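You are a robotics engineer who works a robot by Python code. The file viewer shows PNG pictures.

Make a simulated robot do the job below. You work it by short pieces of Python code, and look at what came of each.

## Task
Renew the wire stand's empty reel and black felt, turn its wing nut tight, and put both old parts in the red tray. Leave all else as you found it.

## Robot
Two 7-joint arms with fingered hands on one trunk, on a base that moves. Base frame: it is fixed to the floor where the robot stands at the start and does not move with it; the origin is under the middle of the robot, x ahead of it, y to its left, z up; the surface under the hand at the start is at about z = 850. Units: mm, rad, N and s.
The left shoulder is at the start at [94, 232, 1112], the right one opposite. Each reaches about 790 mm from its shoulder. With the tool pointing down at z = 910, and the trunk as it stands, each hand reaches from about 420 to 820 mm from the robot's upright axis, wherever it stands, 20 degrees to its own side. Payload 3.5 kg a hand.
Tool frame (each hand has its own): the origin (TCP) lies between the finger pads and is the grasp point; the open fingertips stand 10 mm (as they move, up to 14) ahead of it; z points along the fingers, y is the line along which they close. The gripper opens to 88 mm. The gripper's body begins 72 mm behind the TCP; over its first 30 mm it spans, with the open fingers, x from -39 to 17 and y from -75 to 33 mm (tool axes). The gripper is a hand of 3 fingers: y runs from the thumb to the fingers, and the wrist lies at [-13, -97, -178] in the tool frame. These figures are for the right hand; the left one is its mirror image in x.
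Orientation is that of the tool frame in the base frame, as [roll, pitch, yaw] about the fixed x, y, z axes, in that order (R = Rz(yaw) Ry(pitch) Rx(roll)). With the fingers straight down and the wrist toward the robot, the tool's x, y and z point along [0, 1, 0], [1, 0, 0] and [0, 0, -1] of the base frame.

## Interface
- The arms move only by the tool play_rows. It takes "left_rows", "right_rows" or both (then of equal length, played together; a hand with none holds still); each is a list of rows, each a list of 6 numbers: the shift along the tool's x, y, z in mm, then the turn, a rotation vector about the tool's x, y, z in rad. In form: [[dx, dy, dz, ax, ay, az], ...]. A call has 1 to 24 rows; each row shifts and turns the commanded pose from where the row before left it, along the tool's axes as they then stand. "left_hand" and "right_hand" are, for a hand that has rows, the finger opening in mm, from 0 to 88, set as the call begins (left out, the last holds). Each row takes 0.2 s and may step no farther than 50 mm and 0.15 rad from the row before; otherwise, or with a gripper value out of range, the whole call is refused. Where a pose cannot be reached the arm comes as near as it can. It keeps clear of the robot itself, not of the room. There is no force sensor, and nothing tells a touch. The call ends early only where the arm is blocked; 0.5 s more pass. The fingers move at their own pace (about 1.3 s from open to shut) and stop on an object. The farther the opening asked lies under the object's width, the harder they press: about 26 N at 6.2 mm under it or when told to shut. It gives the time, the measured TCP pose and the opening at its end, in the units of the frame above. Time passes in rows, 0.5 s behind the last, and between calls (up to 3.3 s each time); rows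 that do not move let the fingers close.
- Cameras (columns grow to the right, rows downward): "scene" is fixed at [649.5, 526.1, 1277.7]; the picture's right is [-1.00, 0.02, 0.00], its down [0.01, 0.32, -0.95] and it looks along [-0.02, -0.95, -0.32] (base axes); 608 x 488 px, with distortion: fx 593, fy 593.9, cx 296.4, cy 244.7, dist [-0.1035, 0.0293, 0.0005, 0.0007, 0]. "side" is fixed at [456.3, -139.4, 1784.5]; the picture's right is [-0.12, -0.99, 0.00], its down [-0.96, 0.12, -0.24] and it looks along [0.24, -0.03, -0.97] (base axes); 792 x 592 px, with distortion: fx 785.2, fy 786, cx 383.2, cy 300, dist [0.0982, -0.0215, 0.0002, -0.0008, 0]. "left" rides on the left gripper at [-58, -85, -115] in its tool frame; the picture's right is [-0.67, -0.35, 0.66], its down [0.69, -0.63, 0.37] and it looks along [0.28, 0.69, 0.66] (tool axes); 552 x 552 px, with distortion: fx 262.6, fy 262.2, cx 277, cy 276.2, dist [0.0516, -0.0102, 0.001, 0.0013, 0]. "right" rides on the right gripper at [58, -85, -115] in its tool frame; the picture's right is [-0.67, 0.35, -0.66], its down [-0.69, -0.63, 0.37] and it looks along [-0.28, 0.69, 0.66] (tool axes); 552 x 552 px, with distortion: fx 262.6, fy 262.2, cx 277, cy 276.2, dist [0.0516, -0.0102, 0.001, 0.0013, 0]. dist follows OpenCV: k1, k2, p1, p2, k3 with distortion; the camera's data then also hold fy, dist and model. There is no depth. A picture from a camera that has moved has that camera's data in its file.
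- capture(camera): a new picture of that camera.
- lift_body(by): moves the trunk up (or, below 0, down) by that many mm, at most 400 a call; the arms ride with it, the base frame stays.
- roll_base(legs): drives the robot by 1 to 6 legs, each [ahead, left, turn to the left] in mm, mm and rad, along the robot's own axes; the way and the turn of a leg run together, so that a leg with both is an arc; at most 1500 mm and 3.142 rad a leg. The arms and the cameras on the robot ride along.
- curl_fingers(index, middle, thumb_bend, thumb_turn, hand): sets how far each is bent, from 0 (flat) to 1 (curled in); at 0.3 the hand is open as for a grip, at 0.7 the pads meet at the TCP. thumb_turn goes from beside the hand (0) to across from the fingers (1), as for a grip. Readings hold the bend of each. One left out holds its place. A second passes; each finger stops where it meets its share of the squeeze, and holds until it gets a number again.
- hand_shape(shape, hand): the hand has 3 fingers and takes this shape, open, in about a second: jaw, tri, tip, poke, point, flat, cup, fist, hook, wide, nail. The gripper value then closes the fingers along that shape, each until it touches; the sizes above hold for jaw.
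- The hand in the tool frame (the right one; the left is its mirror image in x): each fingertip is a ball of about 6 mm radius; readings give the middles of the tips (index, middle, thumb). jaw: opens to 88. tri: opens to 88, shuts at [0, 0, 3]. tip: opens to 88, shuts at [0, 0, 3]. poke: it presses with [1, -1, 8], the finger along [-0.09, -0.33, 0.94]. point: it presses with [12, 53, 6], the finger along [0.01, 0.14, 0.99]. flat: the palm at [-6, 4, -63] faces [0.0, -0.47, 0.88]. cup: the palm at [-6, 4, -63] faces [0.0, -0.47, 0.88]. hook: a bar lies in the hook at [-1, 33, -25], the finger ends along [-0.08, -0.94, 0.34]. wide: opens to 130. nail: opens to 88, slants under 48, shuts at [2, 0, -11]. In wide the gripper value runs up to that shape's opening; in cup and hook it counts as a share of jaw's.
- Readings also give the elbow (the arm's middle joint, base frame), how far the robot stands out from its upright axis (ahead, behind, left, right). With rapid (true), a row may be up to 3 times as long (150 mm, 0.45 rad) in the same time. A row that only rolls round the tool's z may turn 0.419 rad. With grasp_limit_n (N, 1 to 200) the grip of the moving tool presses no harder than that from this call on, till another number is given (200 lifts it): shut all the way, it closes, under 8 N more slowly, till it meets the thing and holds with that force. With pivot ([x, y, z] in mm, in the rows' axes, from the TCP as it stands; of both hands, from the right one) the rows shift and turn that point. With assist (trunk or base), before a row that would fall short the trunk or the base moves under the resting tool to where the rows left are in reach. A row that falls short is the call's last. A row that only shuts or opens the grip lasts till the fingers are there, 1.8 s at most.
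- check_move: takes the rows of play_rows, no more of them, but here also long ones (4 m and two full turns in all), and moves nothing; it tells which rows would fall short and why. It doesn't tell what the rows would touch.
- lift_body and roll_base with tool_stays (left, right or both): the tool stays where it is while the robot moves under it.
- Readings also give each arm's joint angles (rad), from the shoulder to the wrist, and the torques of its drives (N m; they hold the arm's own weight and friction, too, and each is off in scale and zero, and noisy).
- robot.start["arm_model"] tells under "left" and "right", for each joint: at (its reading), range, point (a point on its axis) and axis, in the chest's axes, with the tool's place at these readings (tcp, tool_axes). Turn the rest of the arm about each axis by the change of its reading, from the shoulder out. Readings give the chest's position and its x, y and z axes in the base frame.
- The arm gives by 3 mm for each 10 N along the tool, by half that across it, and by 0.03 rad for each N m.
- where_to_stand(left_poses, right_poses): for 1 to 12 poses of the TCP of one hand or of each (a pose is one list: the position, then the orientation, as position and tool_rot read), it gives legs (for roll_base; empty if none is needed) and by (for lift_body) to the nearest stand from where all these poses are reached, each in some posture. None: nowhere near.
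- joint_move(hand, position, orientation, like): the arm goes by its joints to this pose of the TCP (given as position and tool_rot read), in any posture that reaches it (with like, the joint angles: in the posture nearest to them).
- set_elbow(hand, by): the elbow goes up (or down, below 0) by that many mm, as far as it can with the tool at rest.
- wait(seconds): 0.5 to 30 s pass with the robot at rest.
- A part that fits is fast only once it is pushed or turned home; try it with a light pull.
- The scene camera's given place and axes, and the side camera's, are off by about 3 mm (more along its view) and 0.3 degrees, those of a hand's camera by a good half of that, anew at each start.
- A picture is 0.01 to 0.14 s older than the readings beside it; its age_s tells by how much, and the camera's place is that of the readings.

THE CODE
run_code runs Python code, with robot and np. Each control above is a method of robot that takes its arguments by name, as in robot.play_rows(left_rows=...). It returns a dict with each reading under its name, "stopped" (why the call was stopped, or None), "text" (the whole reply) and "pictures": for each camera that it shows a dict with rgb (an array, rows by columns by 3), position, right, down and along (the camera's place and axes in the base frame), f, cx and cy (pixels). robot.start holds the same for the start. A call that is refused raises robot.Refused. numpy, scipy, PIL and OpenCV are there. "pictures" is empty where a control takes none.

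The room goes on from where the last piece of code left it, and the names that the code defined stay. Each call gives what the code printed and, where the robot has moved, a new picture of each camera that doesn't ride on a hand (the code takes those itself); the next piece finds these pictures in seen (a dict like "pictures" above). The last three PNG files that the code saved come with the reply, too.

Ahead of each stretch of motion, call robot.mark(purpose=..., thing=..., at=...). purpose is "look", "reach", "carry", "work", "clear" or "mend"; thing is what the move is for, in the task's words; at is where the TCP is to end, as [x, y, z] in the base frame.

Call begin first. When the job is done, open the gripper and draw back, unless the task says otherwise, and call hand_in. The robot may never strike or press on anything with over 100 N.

Request:
begin()

```text
The code runs in /workdir/runs/start0.
clock: 0.0
left_position: [481.1, 64.4, 1131.0]
left_tool_rot: [-3.14, -0.002, 1.573]
left_finger_gap: 87.8
left_shape: jaw
left_bend: [0.3, 0.3, 0.3, 0.97]
left_fingertips: [[-4.6, 48.8, 2.5], [9.2, 50.7, 3.2], [0.3, -49.8, 1.3]]
left_joint angles: [2.072, 0.974, -1.103, 1.932, 2.162, -2.1, 2.121]
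left_joint torques: [7.98, 3.3, 7.49, -2.13, -0.25, -0.19, 0.01]
left_elbow: [339.7, 351.0, 1240.9]
right_position: [452.6, -334.2, 1125.7]
right_tool_rot: [-3.138, -0.002, 1.568]
right_finger_gap: 87.5
right_shape: jaw
right_bend: [0.3, 0.3, 0.3, 0.97]
right_fingertips: [[5.0, 49.0, 1.7], [-9.1, 49.9, 3.0], [-0.7, -50.4, 1.5]]
right_joint angles: [1.592, 1.85, -0.799, 2.082, 2.199, -1.688, 1.251]
right_joint torques: [8.01, 3.52, 3.15, -1.69, -0.25, 0.1, -0.01]
right_elbow: [143.1, -515.9, 1203.2]
trunk travel left (down, up): [-175.0, 280.0]
robot x, y, heading: [0.7, -0.4, 0.004]
stands out: [545.0, 230.0, 414.0, 589.0]
chest position: [36.1, -0.7, 1094.5]
chest axes: [[0.9781, 0.0002, -0.2081], [0.0, 1.0, 0.001], [0.2081, -0.001, 0.9781]]
at 0 s; pictures: scene, side
```

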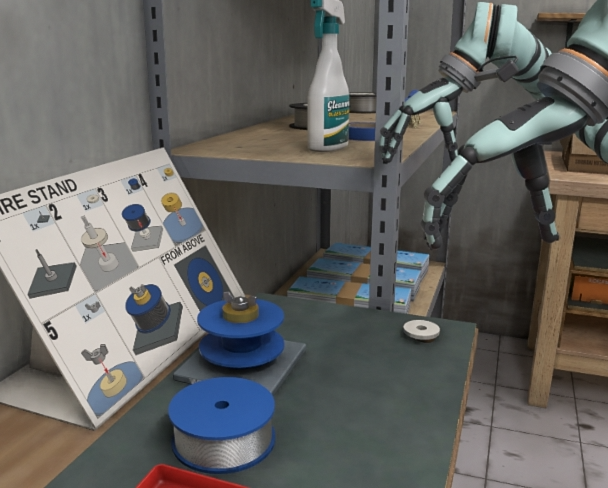

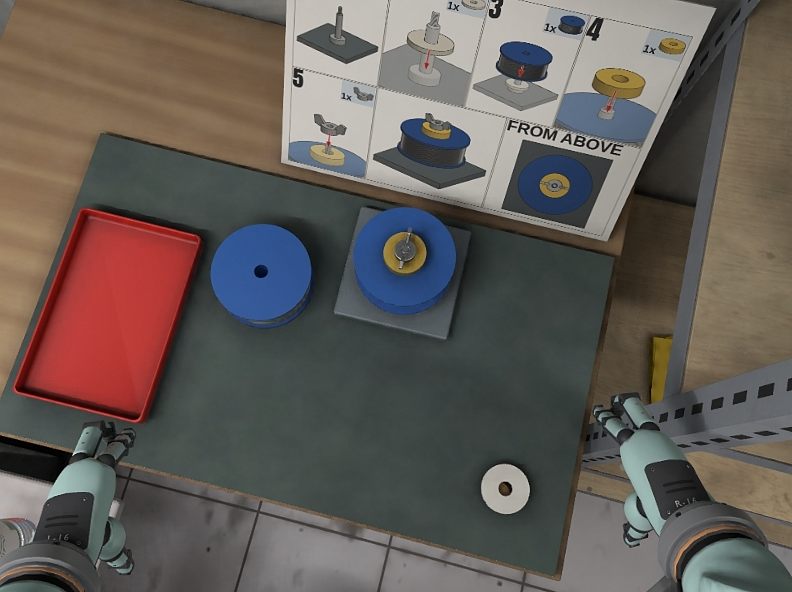

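```python
import numpy as np, cv2, os
from PIL import Image
print(os.getcwd())
st=robot.start
print(st.keys())
for k,v in st['pictures'].items():
    print(k,{a:(b if a!='rgb' else b.shape) for a,b in v.items()})
print(st['arm_model'])
def save(p,name,box=None,s=1):
    im=Image.fromarray(p['rgb'] if isinstance(p,dict) else p)
    if box: im=im.crop(box)
    if s!=1: im=im.resize((int(im.width*s),int(im.height*s)),Image.BICUBIC)
    im.save(name)
P0=st['pictures']
save(P0['side'],'a.png',(270,0,730,250),3)
save(P0['scene'],'b.png',(0,140,330,488),3.5)
save(P0['side'],'c.png',(190,180,490,360),4)
```

```text
/workdir/runs/start0
dict_keys(['stopped', 'text', 'clock', 'left_position', 'left_tool_rot', 'left_finger_gap', 'left_shape', 'left_bend', 'left_fingertips', 'left_joint angles', 'left_joint torques', 'left_elbow', 'right_position', 'right_tool_rot', 'right_finger_gap', 'right_shape', 'right_bend', 'right_fingertips', 'right_joint angles', 'right_joint torques', 'right_elbow', 'trunk travel left (down, up)', 'robot x, y, heading', 'stands out', 'chest position', 'chest axes', 'pictures', 'arm_model'])
scene {'position': array([ 649.5,  526.1, 1277.7]), 'right': array([-0.9997,  0.0244,  0.    ]), 'down': array([ 0.0077,  0.3153, -0.949 ]), 'along': array([-0.0232, -0.9487, -0.3154]), 'f': 593.0, 'cx': 296.4, 'cy': 244.7, 'fy': 593.9, 'dist': array([-0.1035,  0.0293,  0.0005,  0.0007,  0.    ]), 'model': 'radial', 'age_s': 0.047, 'rgb': (488, 608, 3)}
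right {'position': array([ 366.6, -276.9, 1242.2]), 'right': array([ 0.3494, -0.6719,  0.653 ]), 'down': array([-0.6301, -0.6844, -0.3669]), 'along': array([ 0.6934, -0.2833, -0.6625]), 'f': 262.6, 'cx': 277.0, 'cy': 276.2, 'fy': 262.2, 'dist': array([ 0.0516, -0.0102,  0.001 ,  0.0013,  0.    ]), 'model': 'radial', 'age_s': 0.033, 'rgb': (552, 552, 3)}
left {'position': array([ 395.8,    4.6, 1245.9]), 'right': array([-0.3496, -0.6697, -0.6552]), 'down': array([-0.6309,  0.6853, -0.3638]), 'along': array([ 0.6926,  0.2862, -0.6621]), 'f': 262.6, 'cx': 277.0, 'cy': 276.2, 'fy': 262.2, 'dist': array([ 0.0516, -0.0102,  0.001 ,  0.0013,  0.    ]), 'model': 'radial', 'age_s': 0.04, 'rgb': (552, 552, 3)}
side {'position': array([ 456.3, -139.4, 1784.5]), 'right': array([-0.1239, -0.9923,  0.    ]), 'down': array([-0.9634,  0.1203, -0.2394]), 'along': array([ 0.2375, -0.0297, -0.9709]), 'f': 785.2, 'cx': 383.2, 'cy': 300.0, 'fy': 786.0, 'dist': array([ 0.0982, -0.0215,  0.0002, -0.0008,  0.    ]), 'model': 'radial', 'age_s': 0.049, 'rgb': (592, 792, 3)}
{'left': {'at': [2.07083, 0.97424, -1.10235, 1.93208, 2.16299, -2.09946, 2.12092], 'range': [[-1.15192, 2.96706], [-0.40143, 2.56563], [-2.56563, 2.56563], [0.03491, 2.51327], [-2.86234, 2.86234], [-2.86234, 2.86234], [-3.00197, 3.00197]], 'point': [[36.3, 174.1, 0.5], [53.7, 232.8, 28.6], [115.4, 276.7, 77.8], [267.4, 354.3, 204.9], [289.7, 269.2, 243.1], [292.0, 79.1, 283.8], [333.5, 79.1, 247.8]], 'axis': [[0.0008, -0.9556, -0.2946], [-0.4823, -0.2584, 0.837], [-0.6839, -0.4861, -0.5441], [0.6775, -0.1463, -0.7208], [-0.0116, 0.9778, -0.2094], [-0.8617, 0.4518, -0.2311], [-0.7559, 0.0003, 0.6547]], 'slides': [False, False, False, False, False, False, False], 'tcp': [424.0, 66.3, 130.3], 'tool_axes': [[-0.0007, 1.0, -0.0012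], [0.9778, 0.0009, 0.2097], [0.2097, -0.001, -0.9778]]}, 'right': {'at': [1.59191, 1.84987, -0.79954, 2.0827, 2.19946, -1.68826, 1.25192], 'range': [[-1.15192, 2.96706], [-0.40143, 2.56563], [-2.56563, 2.56563], [0.03491, 2.51327], [-2.86234, 2.86234], [-2.86234, 2.86234], [-3.00197, 3.00197]], 'point': [[36.2, -171.9, 0.8], [56.0, -233.3, 20.4], [57.8, -319.6, 47.2], [82.2, -514.3, 129.3], [147.5, -474.4, 187.2], [264.2, -345.3, 273.8], [305.8, -345.3, 237.8]], 'axis': [[-0.0012, -0.9551, 0.2964], [0.0241, -0.2964, -0.9548], [0.0197, -0.9547, 0.2969], [-0.714, 0.1944, 0.6726], [0.6004, 0.6641, 0.4455], [0.9161, -0.2725, 0.2942], [0.7561, -0.0002, -0.6544]], 'slides': [False, False, False, False, False, False, False], 'tcp': [396.3, -332.6, 120.3], 'tool_axes': [[0.0009, 1.0, 0.0007], [0.9777, -0.001, 0.21], [0.21, 0.0005, -0.9777]]}}
at 0 s; pictures: a.png, b.png, c.png
```

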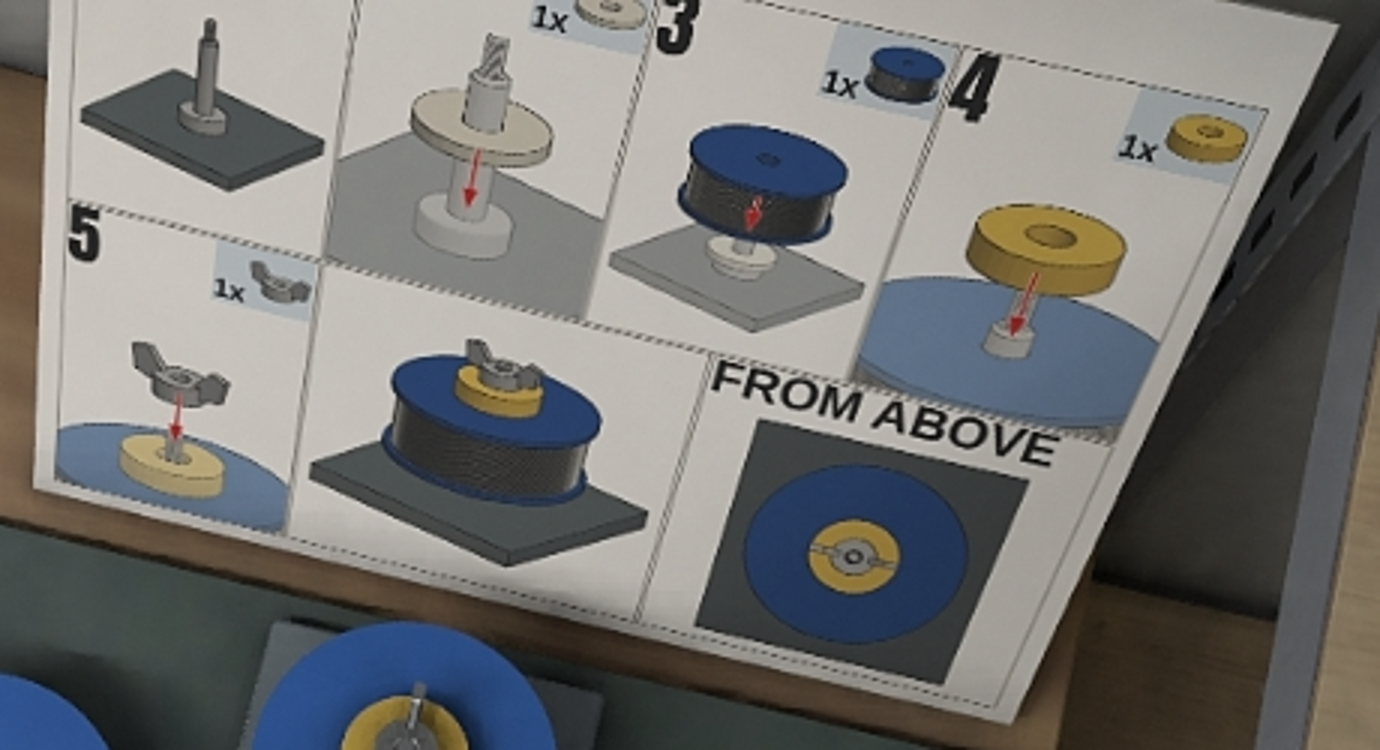

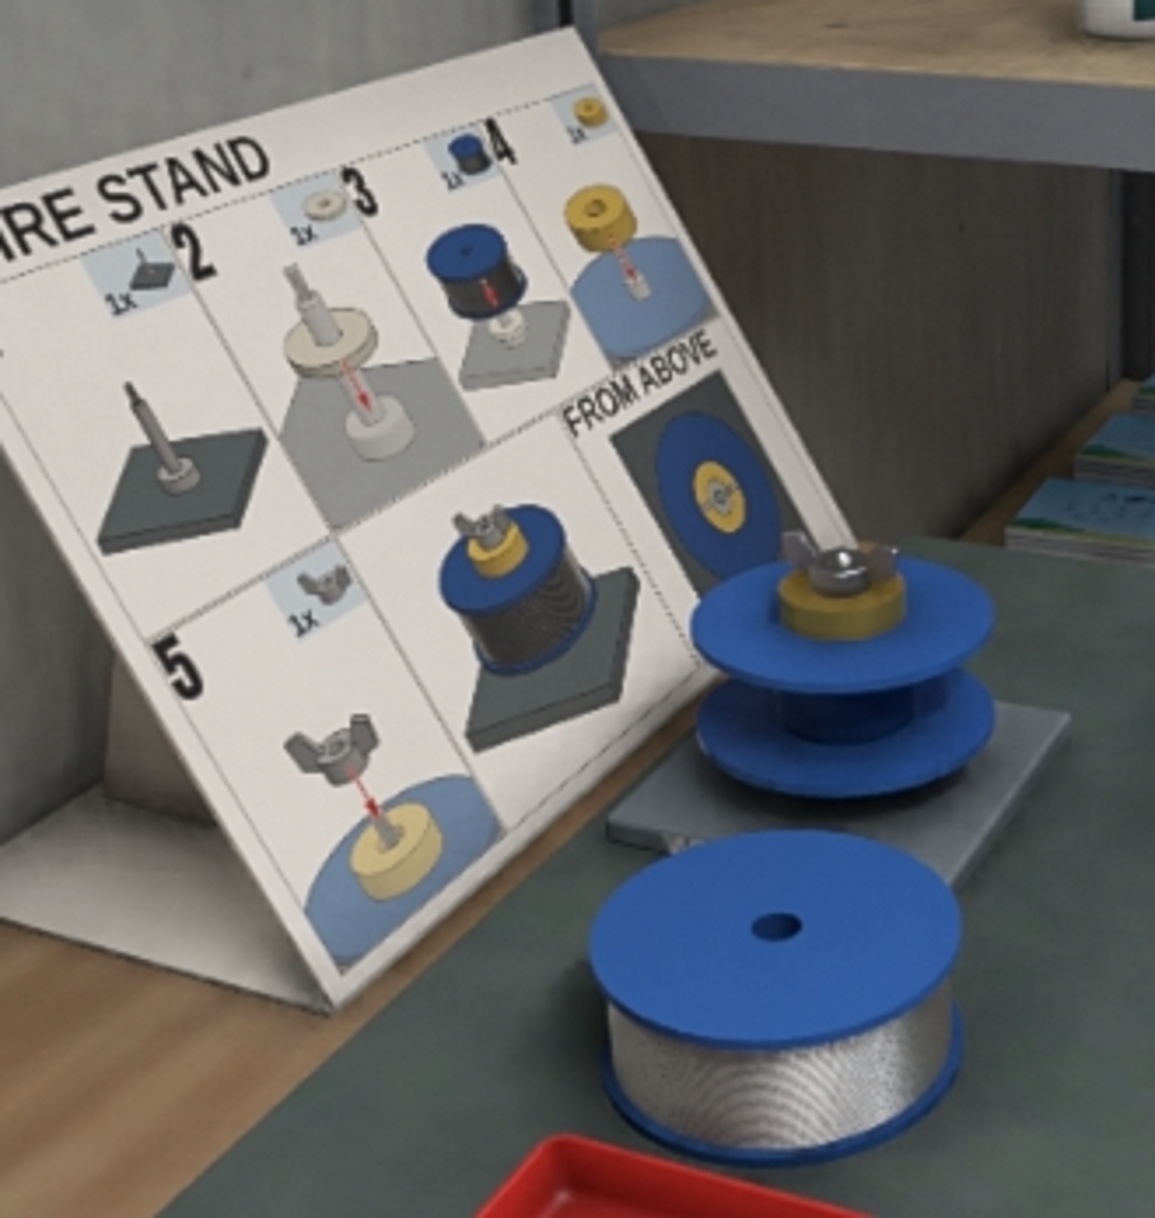

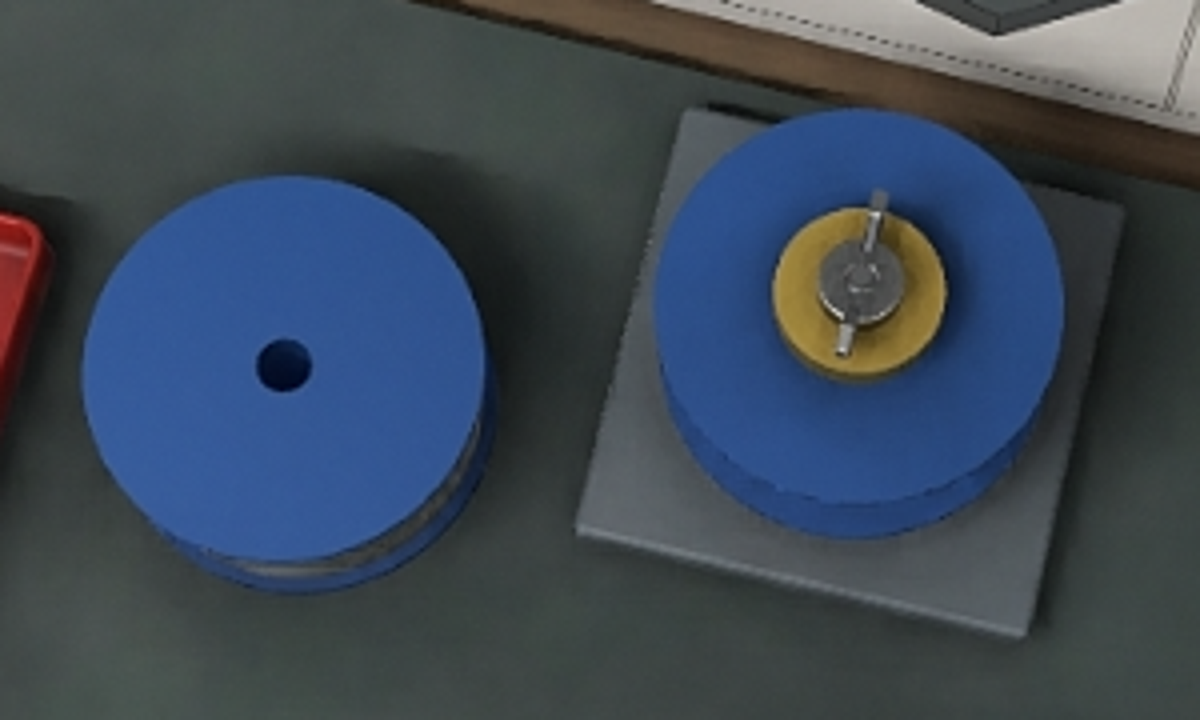

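```python
save(P0['left'],'a.png',None,2)
save(P0['right'],'b.png',None,2)
save(P0['scene'],'c.png',(165,275,320,400),7)
from scipy.spatial.transform import Rotation as Rot
def K(p): return np.array([[p['f'],0,p['cx']],[0,p['fy'],p['cy']],[0,0,1.]])
def Rc(p): return np.array([p['right'],p['down'],p['along']])
def ray(p,u,v):
    n=cv2.undistortPointsIter(np.array([[[u,v]]],float),K(p),np.array(p['dist'],float),None,None,(3,50,1e-10))[0,0]
    d=Rc(p).T@np.array([n[0],n[1],1.]); return np.array(p['position'],float),d/np.linalg.norm(d)
def atz(p,u,v,z):
    o,d=ray(p,u,v); return o+d*(z-o[2])/d[2]
def proj(p,X):
    X=np.atleast_2d(np.array(X,float)); c=(X-p['position'])@Rc(p).T
    uv,_=cv2.projectPoints(c.reshape(-1,1,3),np.zeros(3),np.zeros(3),K(p),np.array(p['dist'],float))
    return uv.reshape(-1,2)
def tri(*obs):
    A=np.zeros((3,3));b=np.zeros(3);rs=[]
    for p,u,v in obs:
        o,d=ray(p,u,v);M=np.eye(3)-np.outer(d,d);A+=M;b+=M@o;rs.append((o,M))
    X=np.linalg.solve(A,b)
    return X,[round(float(np.linalg.norm(M@(X-o))),2) for o,M in rs]
sc,sd=P0['scene'],P0['side']
print('reel hole',tri((sc,222,404.7),(sd,261,271.3)))
print('felt hole',tri((sc,422,328),(sd,505.5,488.5)))
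print('nut top',tri((sc,240.5,299),(sd,405.4,249.5)))
print('base corner',tri((sc,174,375),(sd,360.8,207)))
print('base corner',tri((sc,306,344),(sd,446.5,338.5)))
```

```text
reel hole (array([719.30313605, -30.34696998, 910.03589102]), [2.12, 2.12])
felt hole (array([ 443.45961851, -274.77904856,  877.98047106]), [3.31, 3.31])
nut top (array([ 708.01344596, -195.46598422,  963.64652384]), [2.35, 2.35])
base corner (array([ 796.01084846, -154.47341997,  874.10055087]), [2.82, 2.82])
base corner (array([ 620.10493311, -234.90008493,  875.27795782]), [3.07, 3.07])
at 0 s; pictures: a.png, b.png, c.png
```

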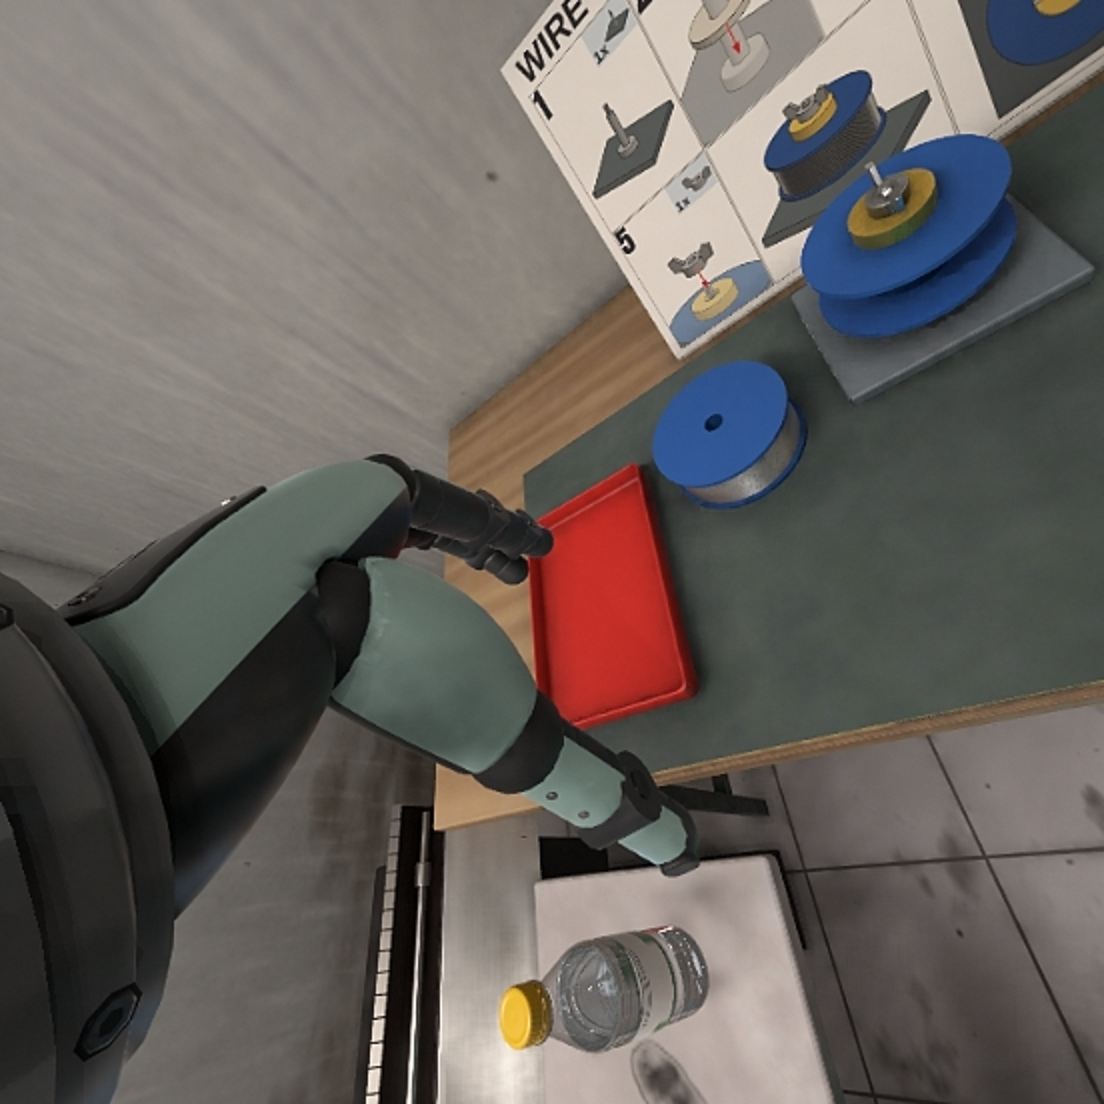

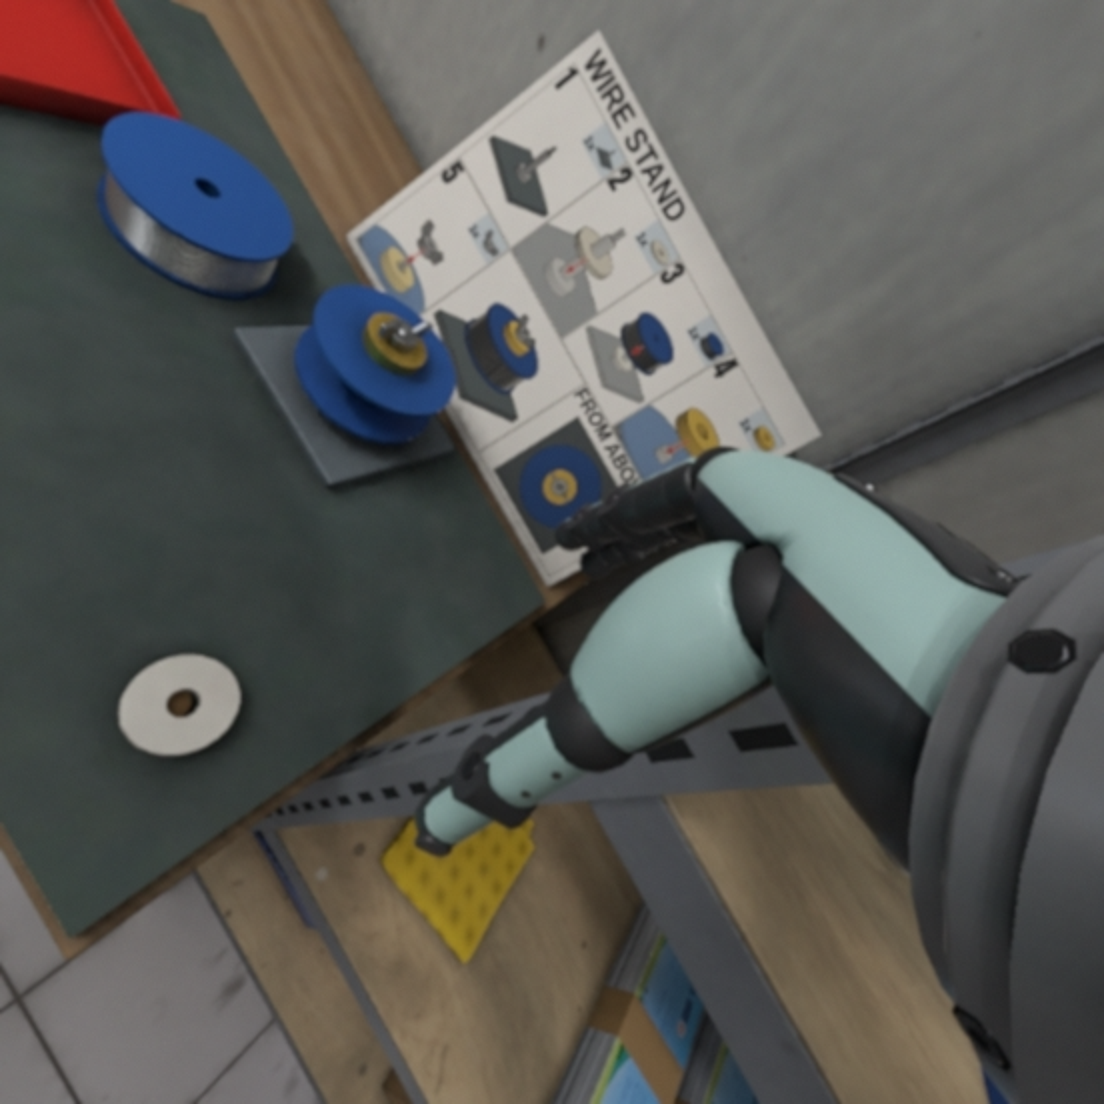

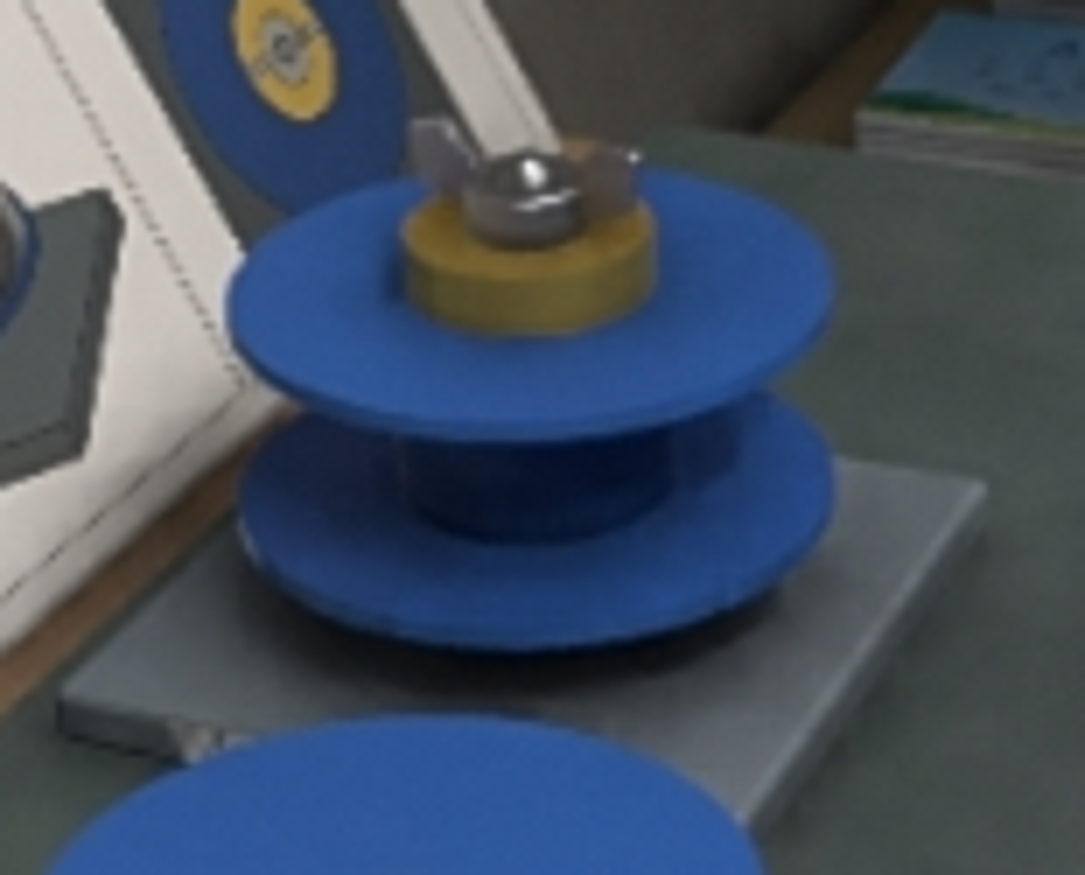

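```python
def crop(p,c,h,s):
    rgb=p['rgb'] if isinstance(p,dict) else p
    # exact: output pixel (i+.5)/s-.5 + x0
    x0=int(round(c[0]-h[0]));y0=int(round(c[1]-h[1]))
    im=Image.fromarray(rgb).crop((x0,y0,x0+2*h[0],y0+2*h[1])).resize((2*h[0]*s,2*h[1]*s),Image.BICUBIC)
    return np.array(im),(x0,y0,s)
def grid(p,c,h,s,step=10,pts=None,lines=None,gam=1.0):
    im,(x0,y0,s)=crop(p,c,h,s); im=(255*(im/255.)**gam).astype(np.uint8).copy()
    for x in range((x0//step+1)*step,x0+2*h[0],step):
        X=int((x-x0+.5)*s); cv2.line(im,(X,0),(X,8),(255,255,0),1); cv2.putText(im,str(x),(X-12,20),0,.38,(255,255,0),1)
    for y in range((y0//step+1)*step,y0+2*h[1],step):
        Y=int((y-y0+.5)*s); cv2.line(im,(0,Y),(8,Y),(255,255,0),1); cv2.putText(im,str(y),(10,Y+4),0,.38,(255,255,0),1)
    if pts is not None:
        for u,v in pts:
            cv2.circle(im,(int((u-x0+.5)*s),int((v-y0+.5)*s)),1,(255,0,0),-1)
    return im
def mont(ims,name,cols=2):
    h=max(i.shape[0] for i in ims);w=max(i.shape[1] for i in ims)
    rows=(len(ims)+cols-1)//cols
    M=np.zeros((rows*h,cols*w,3),np.uint8)
    for k,i in enumerate(ims): M[k//cols*h:k//cols*h+i.shape[0],k%cols*w:k%cols*w+i.shape[1]]=i
    Image.fromarray(M).save(name)
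L0,R0=P0['left'],P0['right']
mont([grid(sc,(422,331),(30,30),10,gam=.7),grid(sd,(505,489),(30,30),10,gam=.7),grid(R0,(90,352),(38,38),8,gam=.7)],'a.png')
mont([grid(sc,(240,305),(30,30),10),grid(sd,(405,251),(30,30),10),grid(R0,(198,170),(30,30),10),grid(L0,(446,102),(30,30),10)],'b.png')
```

```text
at 0 s; pictures: a.png, b.png
```

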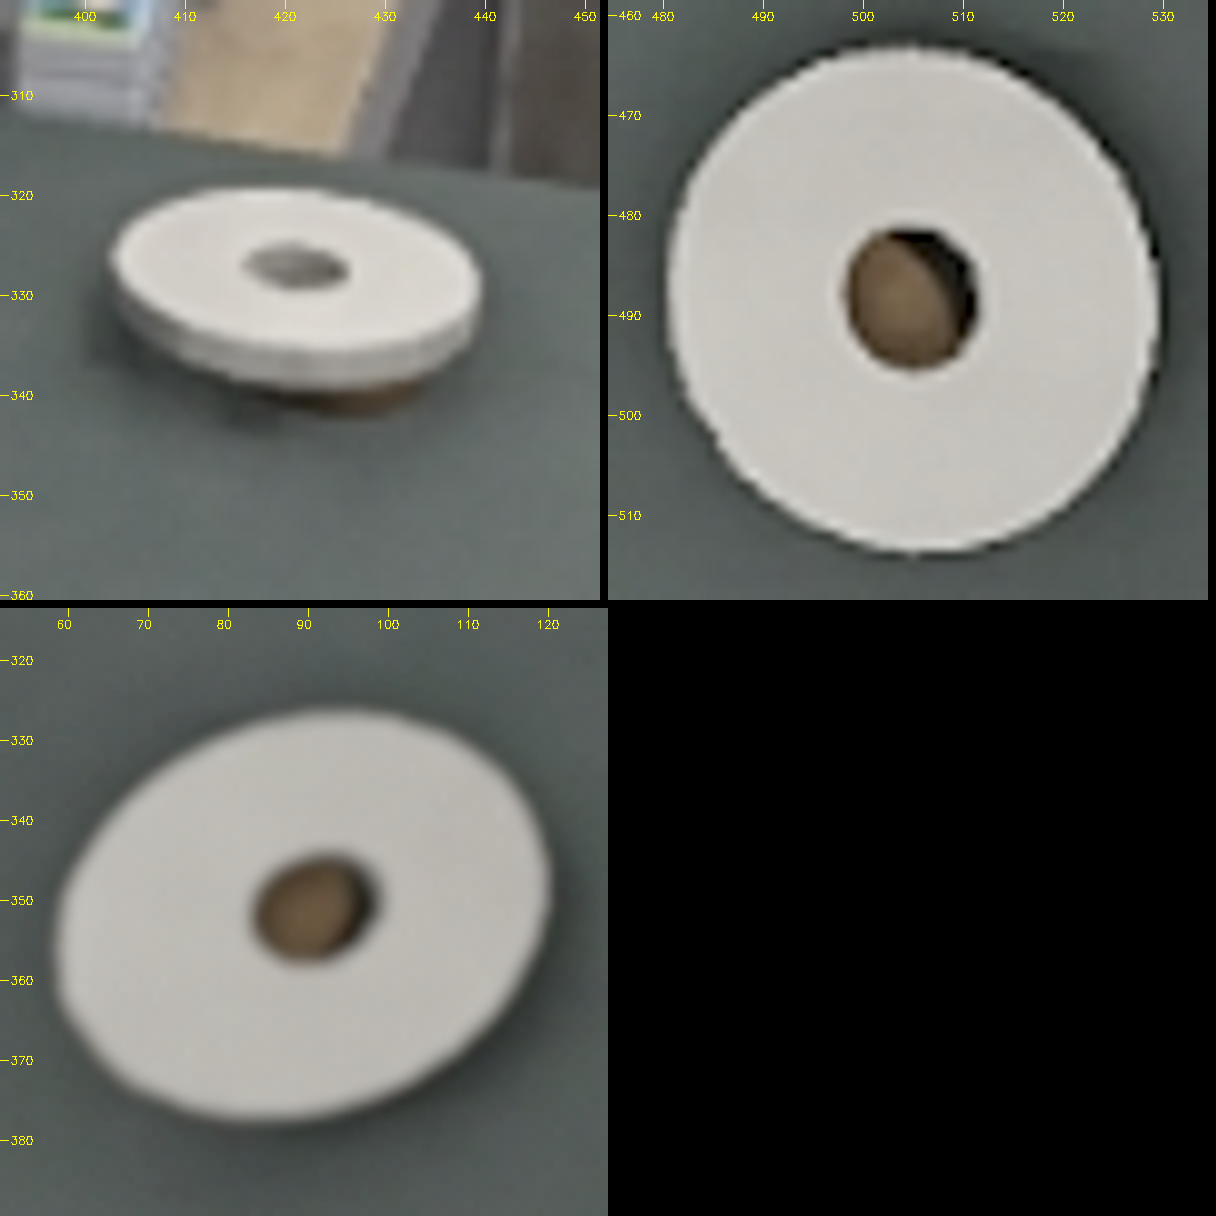

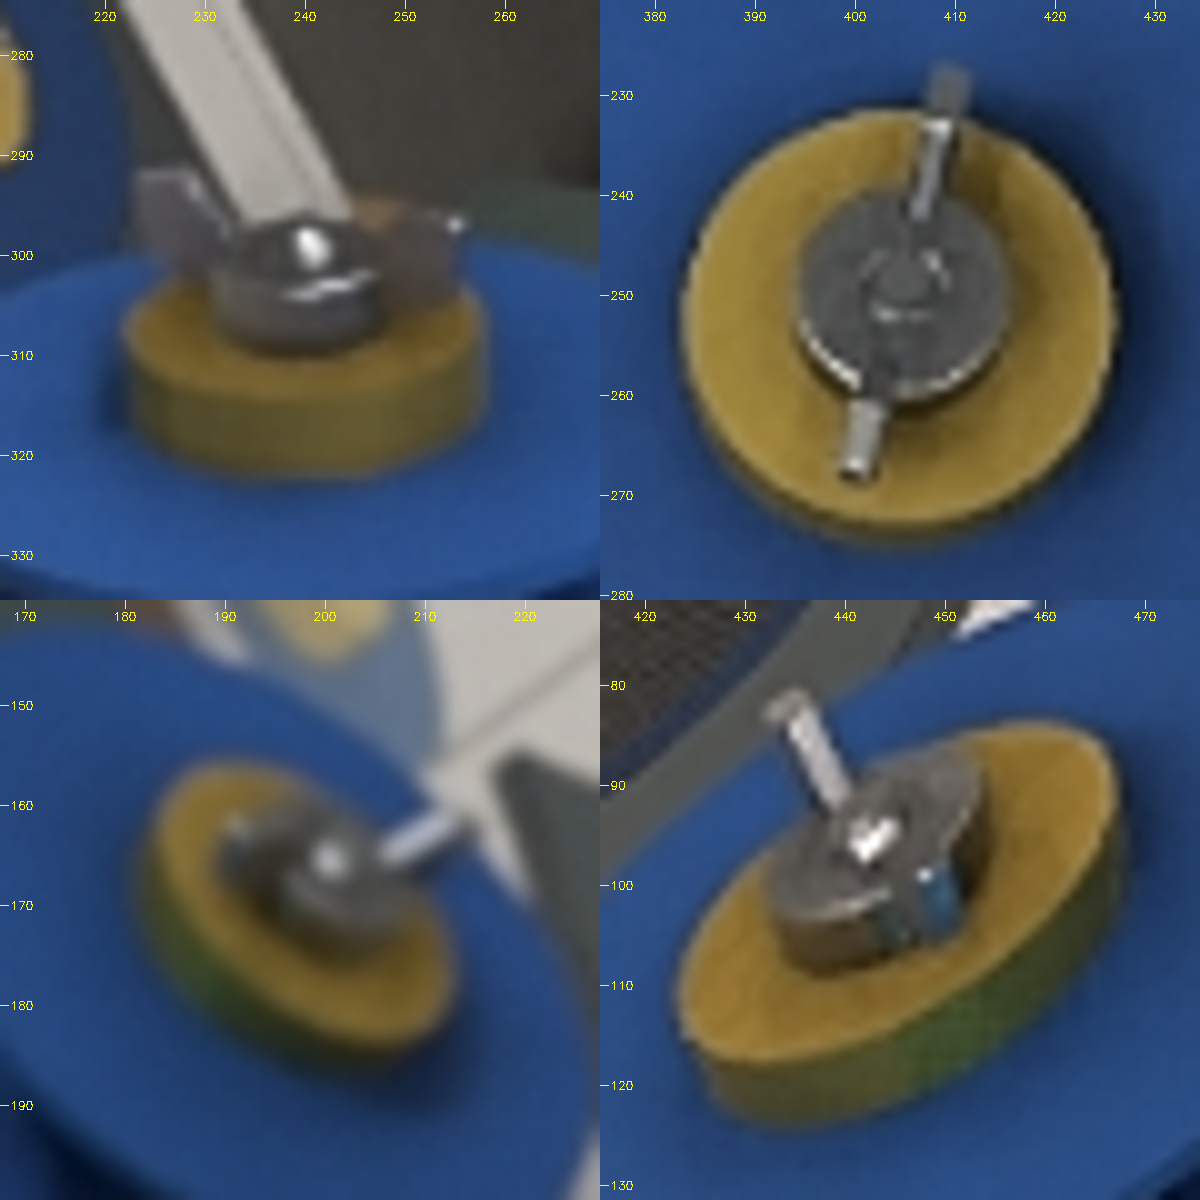

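```python
feat={
 'reelhole':[(sc,222,404.7),(sd,261,271.3),(L0,356.5,211),(R0,103.5,93.5)],
 'baseNL':[(sd,334.5,312.5),(L0,426.5,199.5),(R0,118,164)],
 'baseNR':[(sc,306,344),(sd,446.5,338),(L0,546.5,133.5),(R0,165.5,242)],
 'baseFL':[(sc,174,375),(sd,361,207),(L0,396,147)],
 'postBL':[(sc,96,428),(sd,281,163),(L0,340,178),(R0,174,118)],
 'matNR':[(sc,476,323),(sd,559,575),(R0,38,468)],
 'matFR':[(sd,614,257),(R0,271,301)],
 'matFL':[(sd,101,134),(L0,262,237),(R0,102,7)],
 'postTR':[(sc,163,148),(sd,716,8),(R0,410,217)],
 'postBR':[(sd,607,240),(R0,274,292)],
}
ims=[]
for k,o in feat.items():
    for p,u,v in o:
        g=grid(p,(u,v),(10,10),12,step=5,pts=[(u,v)],gam=.7); cv2.putText(g,k,(100,230),0,.5,(0,255,0),1); ims.append(g)
mont(ims[:16],'a.png',4); mont(ims[16:],'b.png',4)
```

```text
at 0 s; pictures: a.png, b.png
```

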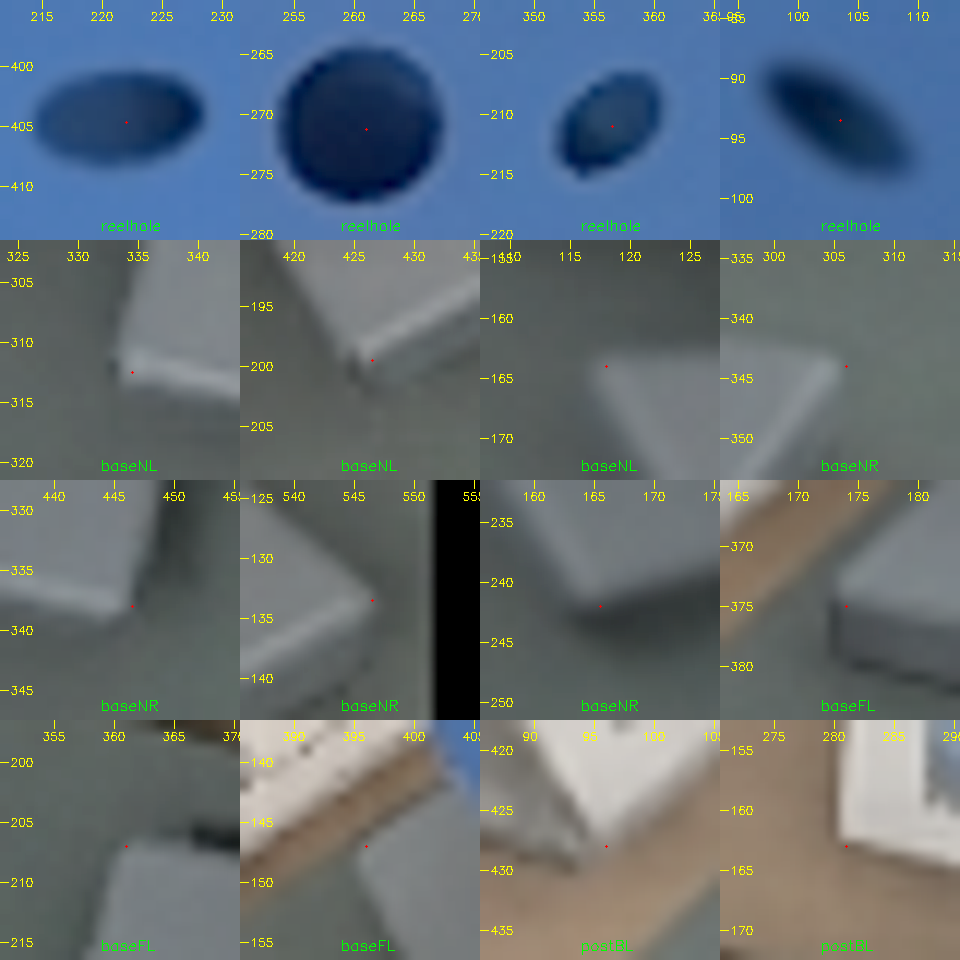

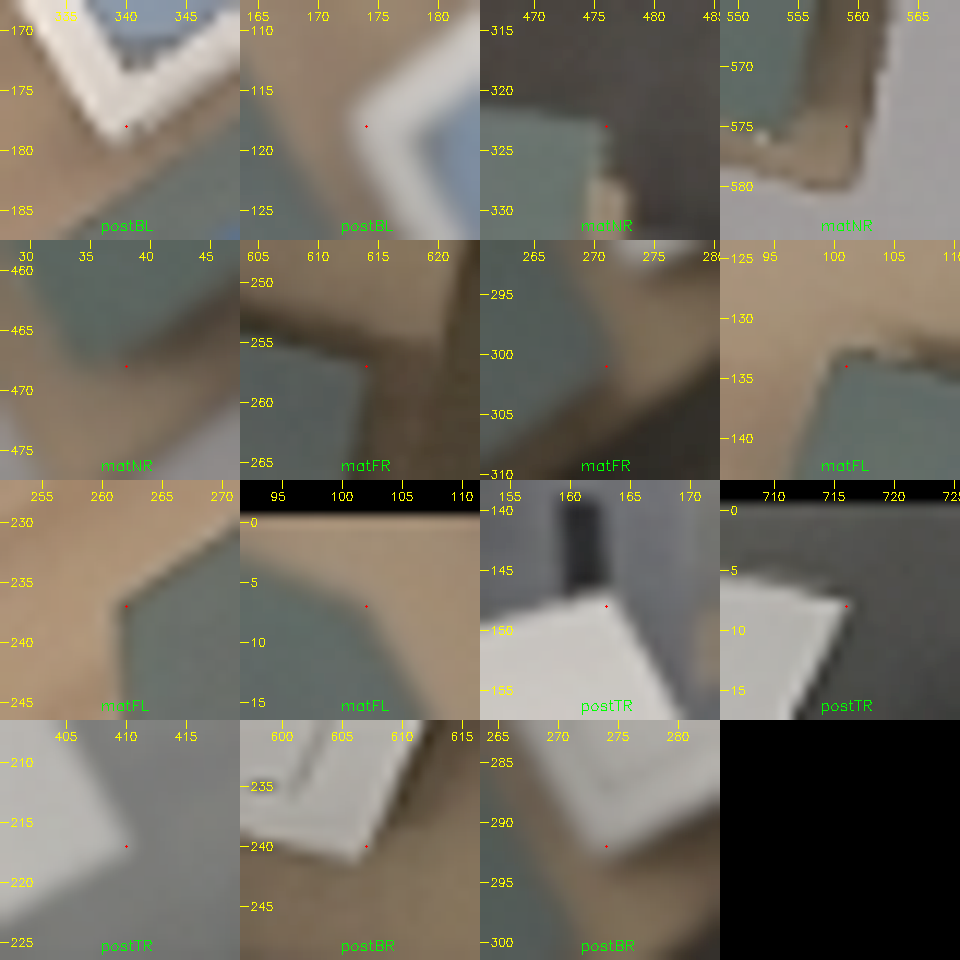

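```python
from scipy.optimize import least_squares
feat={
 'reelhole':[('sc',221.4,404.4),('sd',260.5,270.9),('L',356.2,210.8),('R',103.2,93.4)],
 'felthole':[('sc',421.1,327.2),('sd',504.9,488.3),('R',91.0,350.9)],
 'baseNL':[('sd',333.4,312.5),('L',425.4,199.3),('R',116.5,163)],
 'baseNR':[('sc',306,343.0),('sd',445.8,338.6),('L',546.8,133.5),('R',164.7,242)],
 'baseFL':[('sc',172.6,374.5),('sd',360.5,206.3),('L',395.2,147)],
 'postBL':[('sc',95,427.7),('sd',280.4,162.5),('L',339,179.6),('R',172.4,117.7)],
 'matNR':[('sc',476,322.7),('sd',554.6,576),('R',35,468.5)],
 'matFR':[('sd',614.2,257),('R',271.5,301.3)],
 'matFL':[('sd',100,132.4),('L',261,237),('R',101.5,7)],
 'postTR':[('sc',163.4,146.7),('sd',716.6,7.3),('R',410.8,217.3)],
 'postBR':[('sd',606.6,241.4),('R',273.5,293.3)],
 'stud':[('sc',239.5,298.8),('sd',405.0,248.3),('L',442.5,94.8),('R',201.2,165.3)],
}
def adj(p,x):
    q=dict(p); Rr=Rot.from_rotvec(np.array(x[3:6])).as_matrix()
    R=Rr@Rc(p)   # rotation in camera frame
    q['position']=np.array(p['position'])+Rc(p).T@np.array(x[:3]); q['right'],q['down'],q['along']=R
    return q
cams={'sc':sc,'sd':sd,'L':L0,'R':R0}; cn=list(cams)
sig={'sc':[2,2,4,.004,.004,.004],'sd':[2,2,4,.004,.004,.004],'L':[1.2,1.2,2,.003,.003,.003],'R':[1.2,1.2,2,.003,.003,.003]}
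names=list(feat)
X0=[tri(*[(cams[c],u,v) for c,u,v in feat[n]])[0] for n in names]
def res(x):
    cs={c:adj(cams[c],x[6*i:6*i+6]) for i,c in enumerate(cn)}
    r=[]
    for i,c in enumerate(cn): r+=list(x[6*i:6*i+6]/np.array(sig[c]))
    for j,n in enumerate(names):
        X=x[24+3*j:27+3*j]
        for c,u,v in feat[n]: r+=list((proj(cs[c],X)[0]-[u,v])/0.5)
    return np.array(r)
s=least_squares(res,np.r_[np.zeros(24),np.ravel(X0)],x_scale='jac')
np.set_printoptions(precision=3,suppress=True,linewidth=170)
print(s.x[:24].reshape(4,6)); print(np.round(s.fun[24:]*.5,1))
for j,n in enumerate(names): print(n,np.round(s.x[24+3*j:27+3*j],1),np.round(X0[j],1))
CX={c:s.x[6*i:6*i+6] for i,c in enumerate(cn)}
def pose(r,h): return np.array(r[h+'_position'],float),Rot.from_euler('xyz',r[h+'_tool_rot']).as_matrix()
def tips(r,h):
    p,R=pose(r,h); return p+np.array(r[h+'_fingertips'])@R.T
ims=[]
for c,h in [('sc','left'),('sc','right'),('sd','left'),('sd','right'),('L','left'),('R','right')]:
    q=adj(cams[c],CX[c]); uv=proj(q,tips(st,h))
    for cc in (uv[:2].mean(0),uv[2]):
        ims.append(grid(q,cc,(25,25),6,pts=uv,gam=.6))
mont(ims,'a.png',4)
```

```text
[[-1.268  1.023  2.707  0.     0.006 -0.002]
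 [ 0.757  0.623 -0.484 -0.002 -0.002  0.001]
 [-0.435 -0.339  0.52   0.001 -0.     0.002]
 [-0.313  0.203 -1.81   0.002  0.003 -0.002]]
[-0.  -0.1 -0.2 -0.1  0.2 -0.  -0.1  0.1  0.3  0.  -0.  -0.2  0.  -0.  -0.1  0.  -0.1 -0.2 -0.1  0.2 -0.3  0.2  0.3  0.2  0.1 -0.  -0.2 -0.5 -0.1 -0.5  0.4 -0.1 -0.1
  0.9  0.2  0.2  0.2 -0.2 -0.2 -0.1 -0.1 -0.1 -0.3 -0.1 -0.1 -0.2 -0.1  0.2 -0.1 -0.   0.2  0.2 -0.2  0.1  0.4 -0.1  0.2 -0.1  0.  -0.2  0.1 -0.  -0.3  0.   0.1 -0.
 -0.1 -0.1  0.   0.5 -0.2  0.5 -0.3 -0.4  0.6 -0. ]
reelhole [723.3 -31.8 908.4] [721.  -31.9 910. ]
felthole [ 447.7 -278.   875.7] [ 445.8 -276.4  879.2]
baseNL [ 671.6 -108.9  874.7] [ 671.6 -108.7  874.9]
baseNR [ 624.  -237.6  873.3] [ 621.  -236.6  876.4]
baseFL [ 801.6 -157.1  872.4] [ 797.4 -155.5  875.5]
postBL [878.8 -63.3 855.2] [875.9 -63.6 856.9]
matNR [ 350.  -318.6  861.7] [ 348.4 -316.5  865. ]
matFR [ 703.3 -458.   856. ] [ 700.1 -454.1  863.1]
matFL [941.5 156.4 861.7] [942.  156.9 861.4]
postTR [ 863.2 -508.4 1115.2] [ 857.8 -504.6 1117.9]
postBR [ 724.5 -453.4  854.5] [ 721.3 -449.9  861.4]
stud [ 713.  -197.5  960.5] [ 709.7 -196.9  962.8]
at 0 s; pictures: a.png
```

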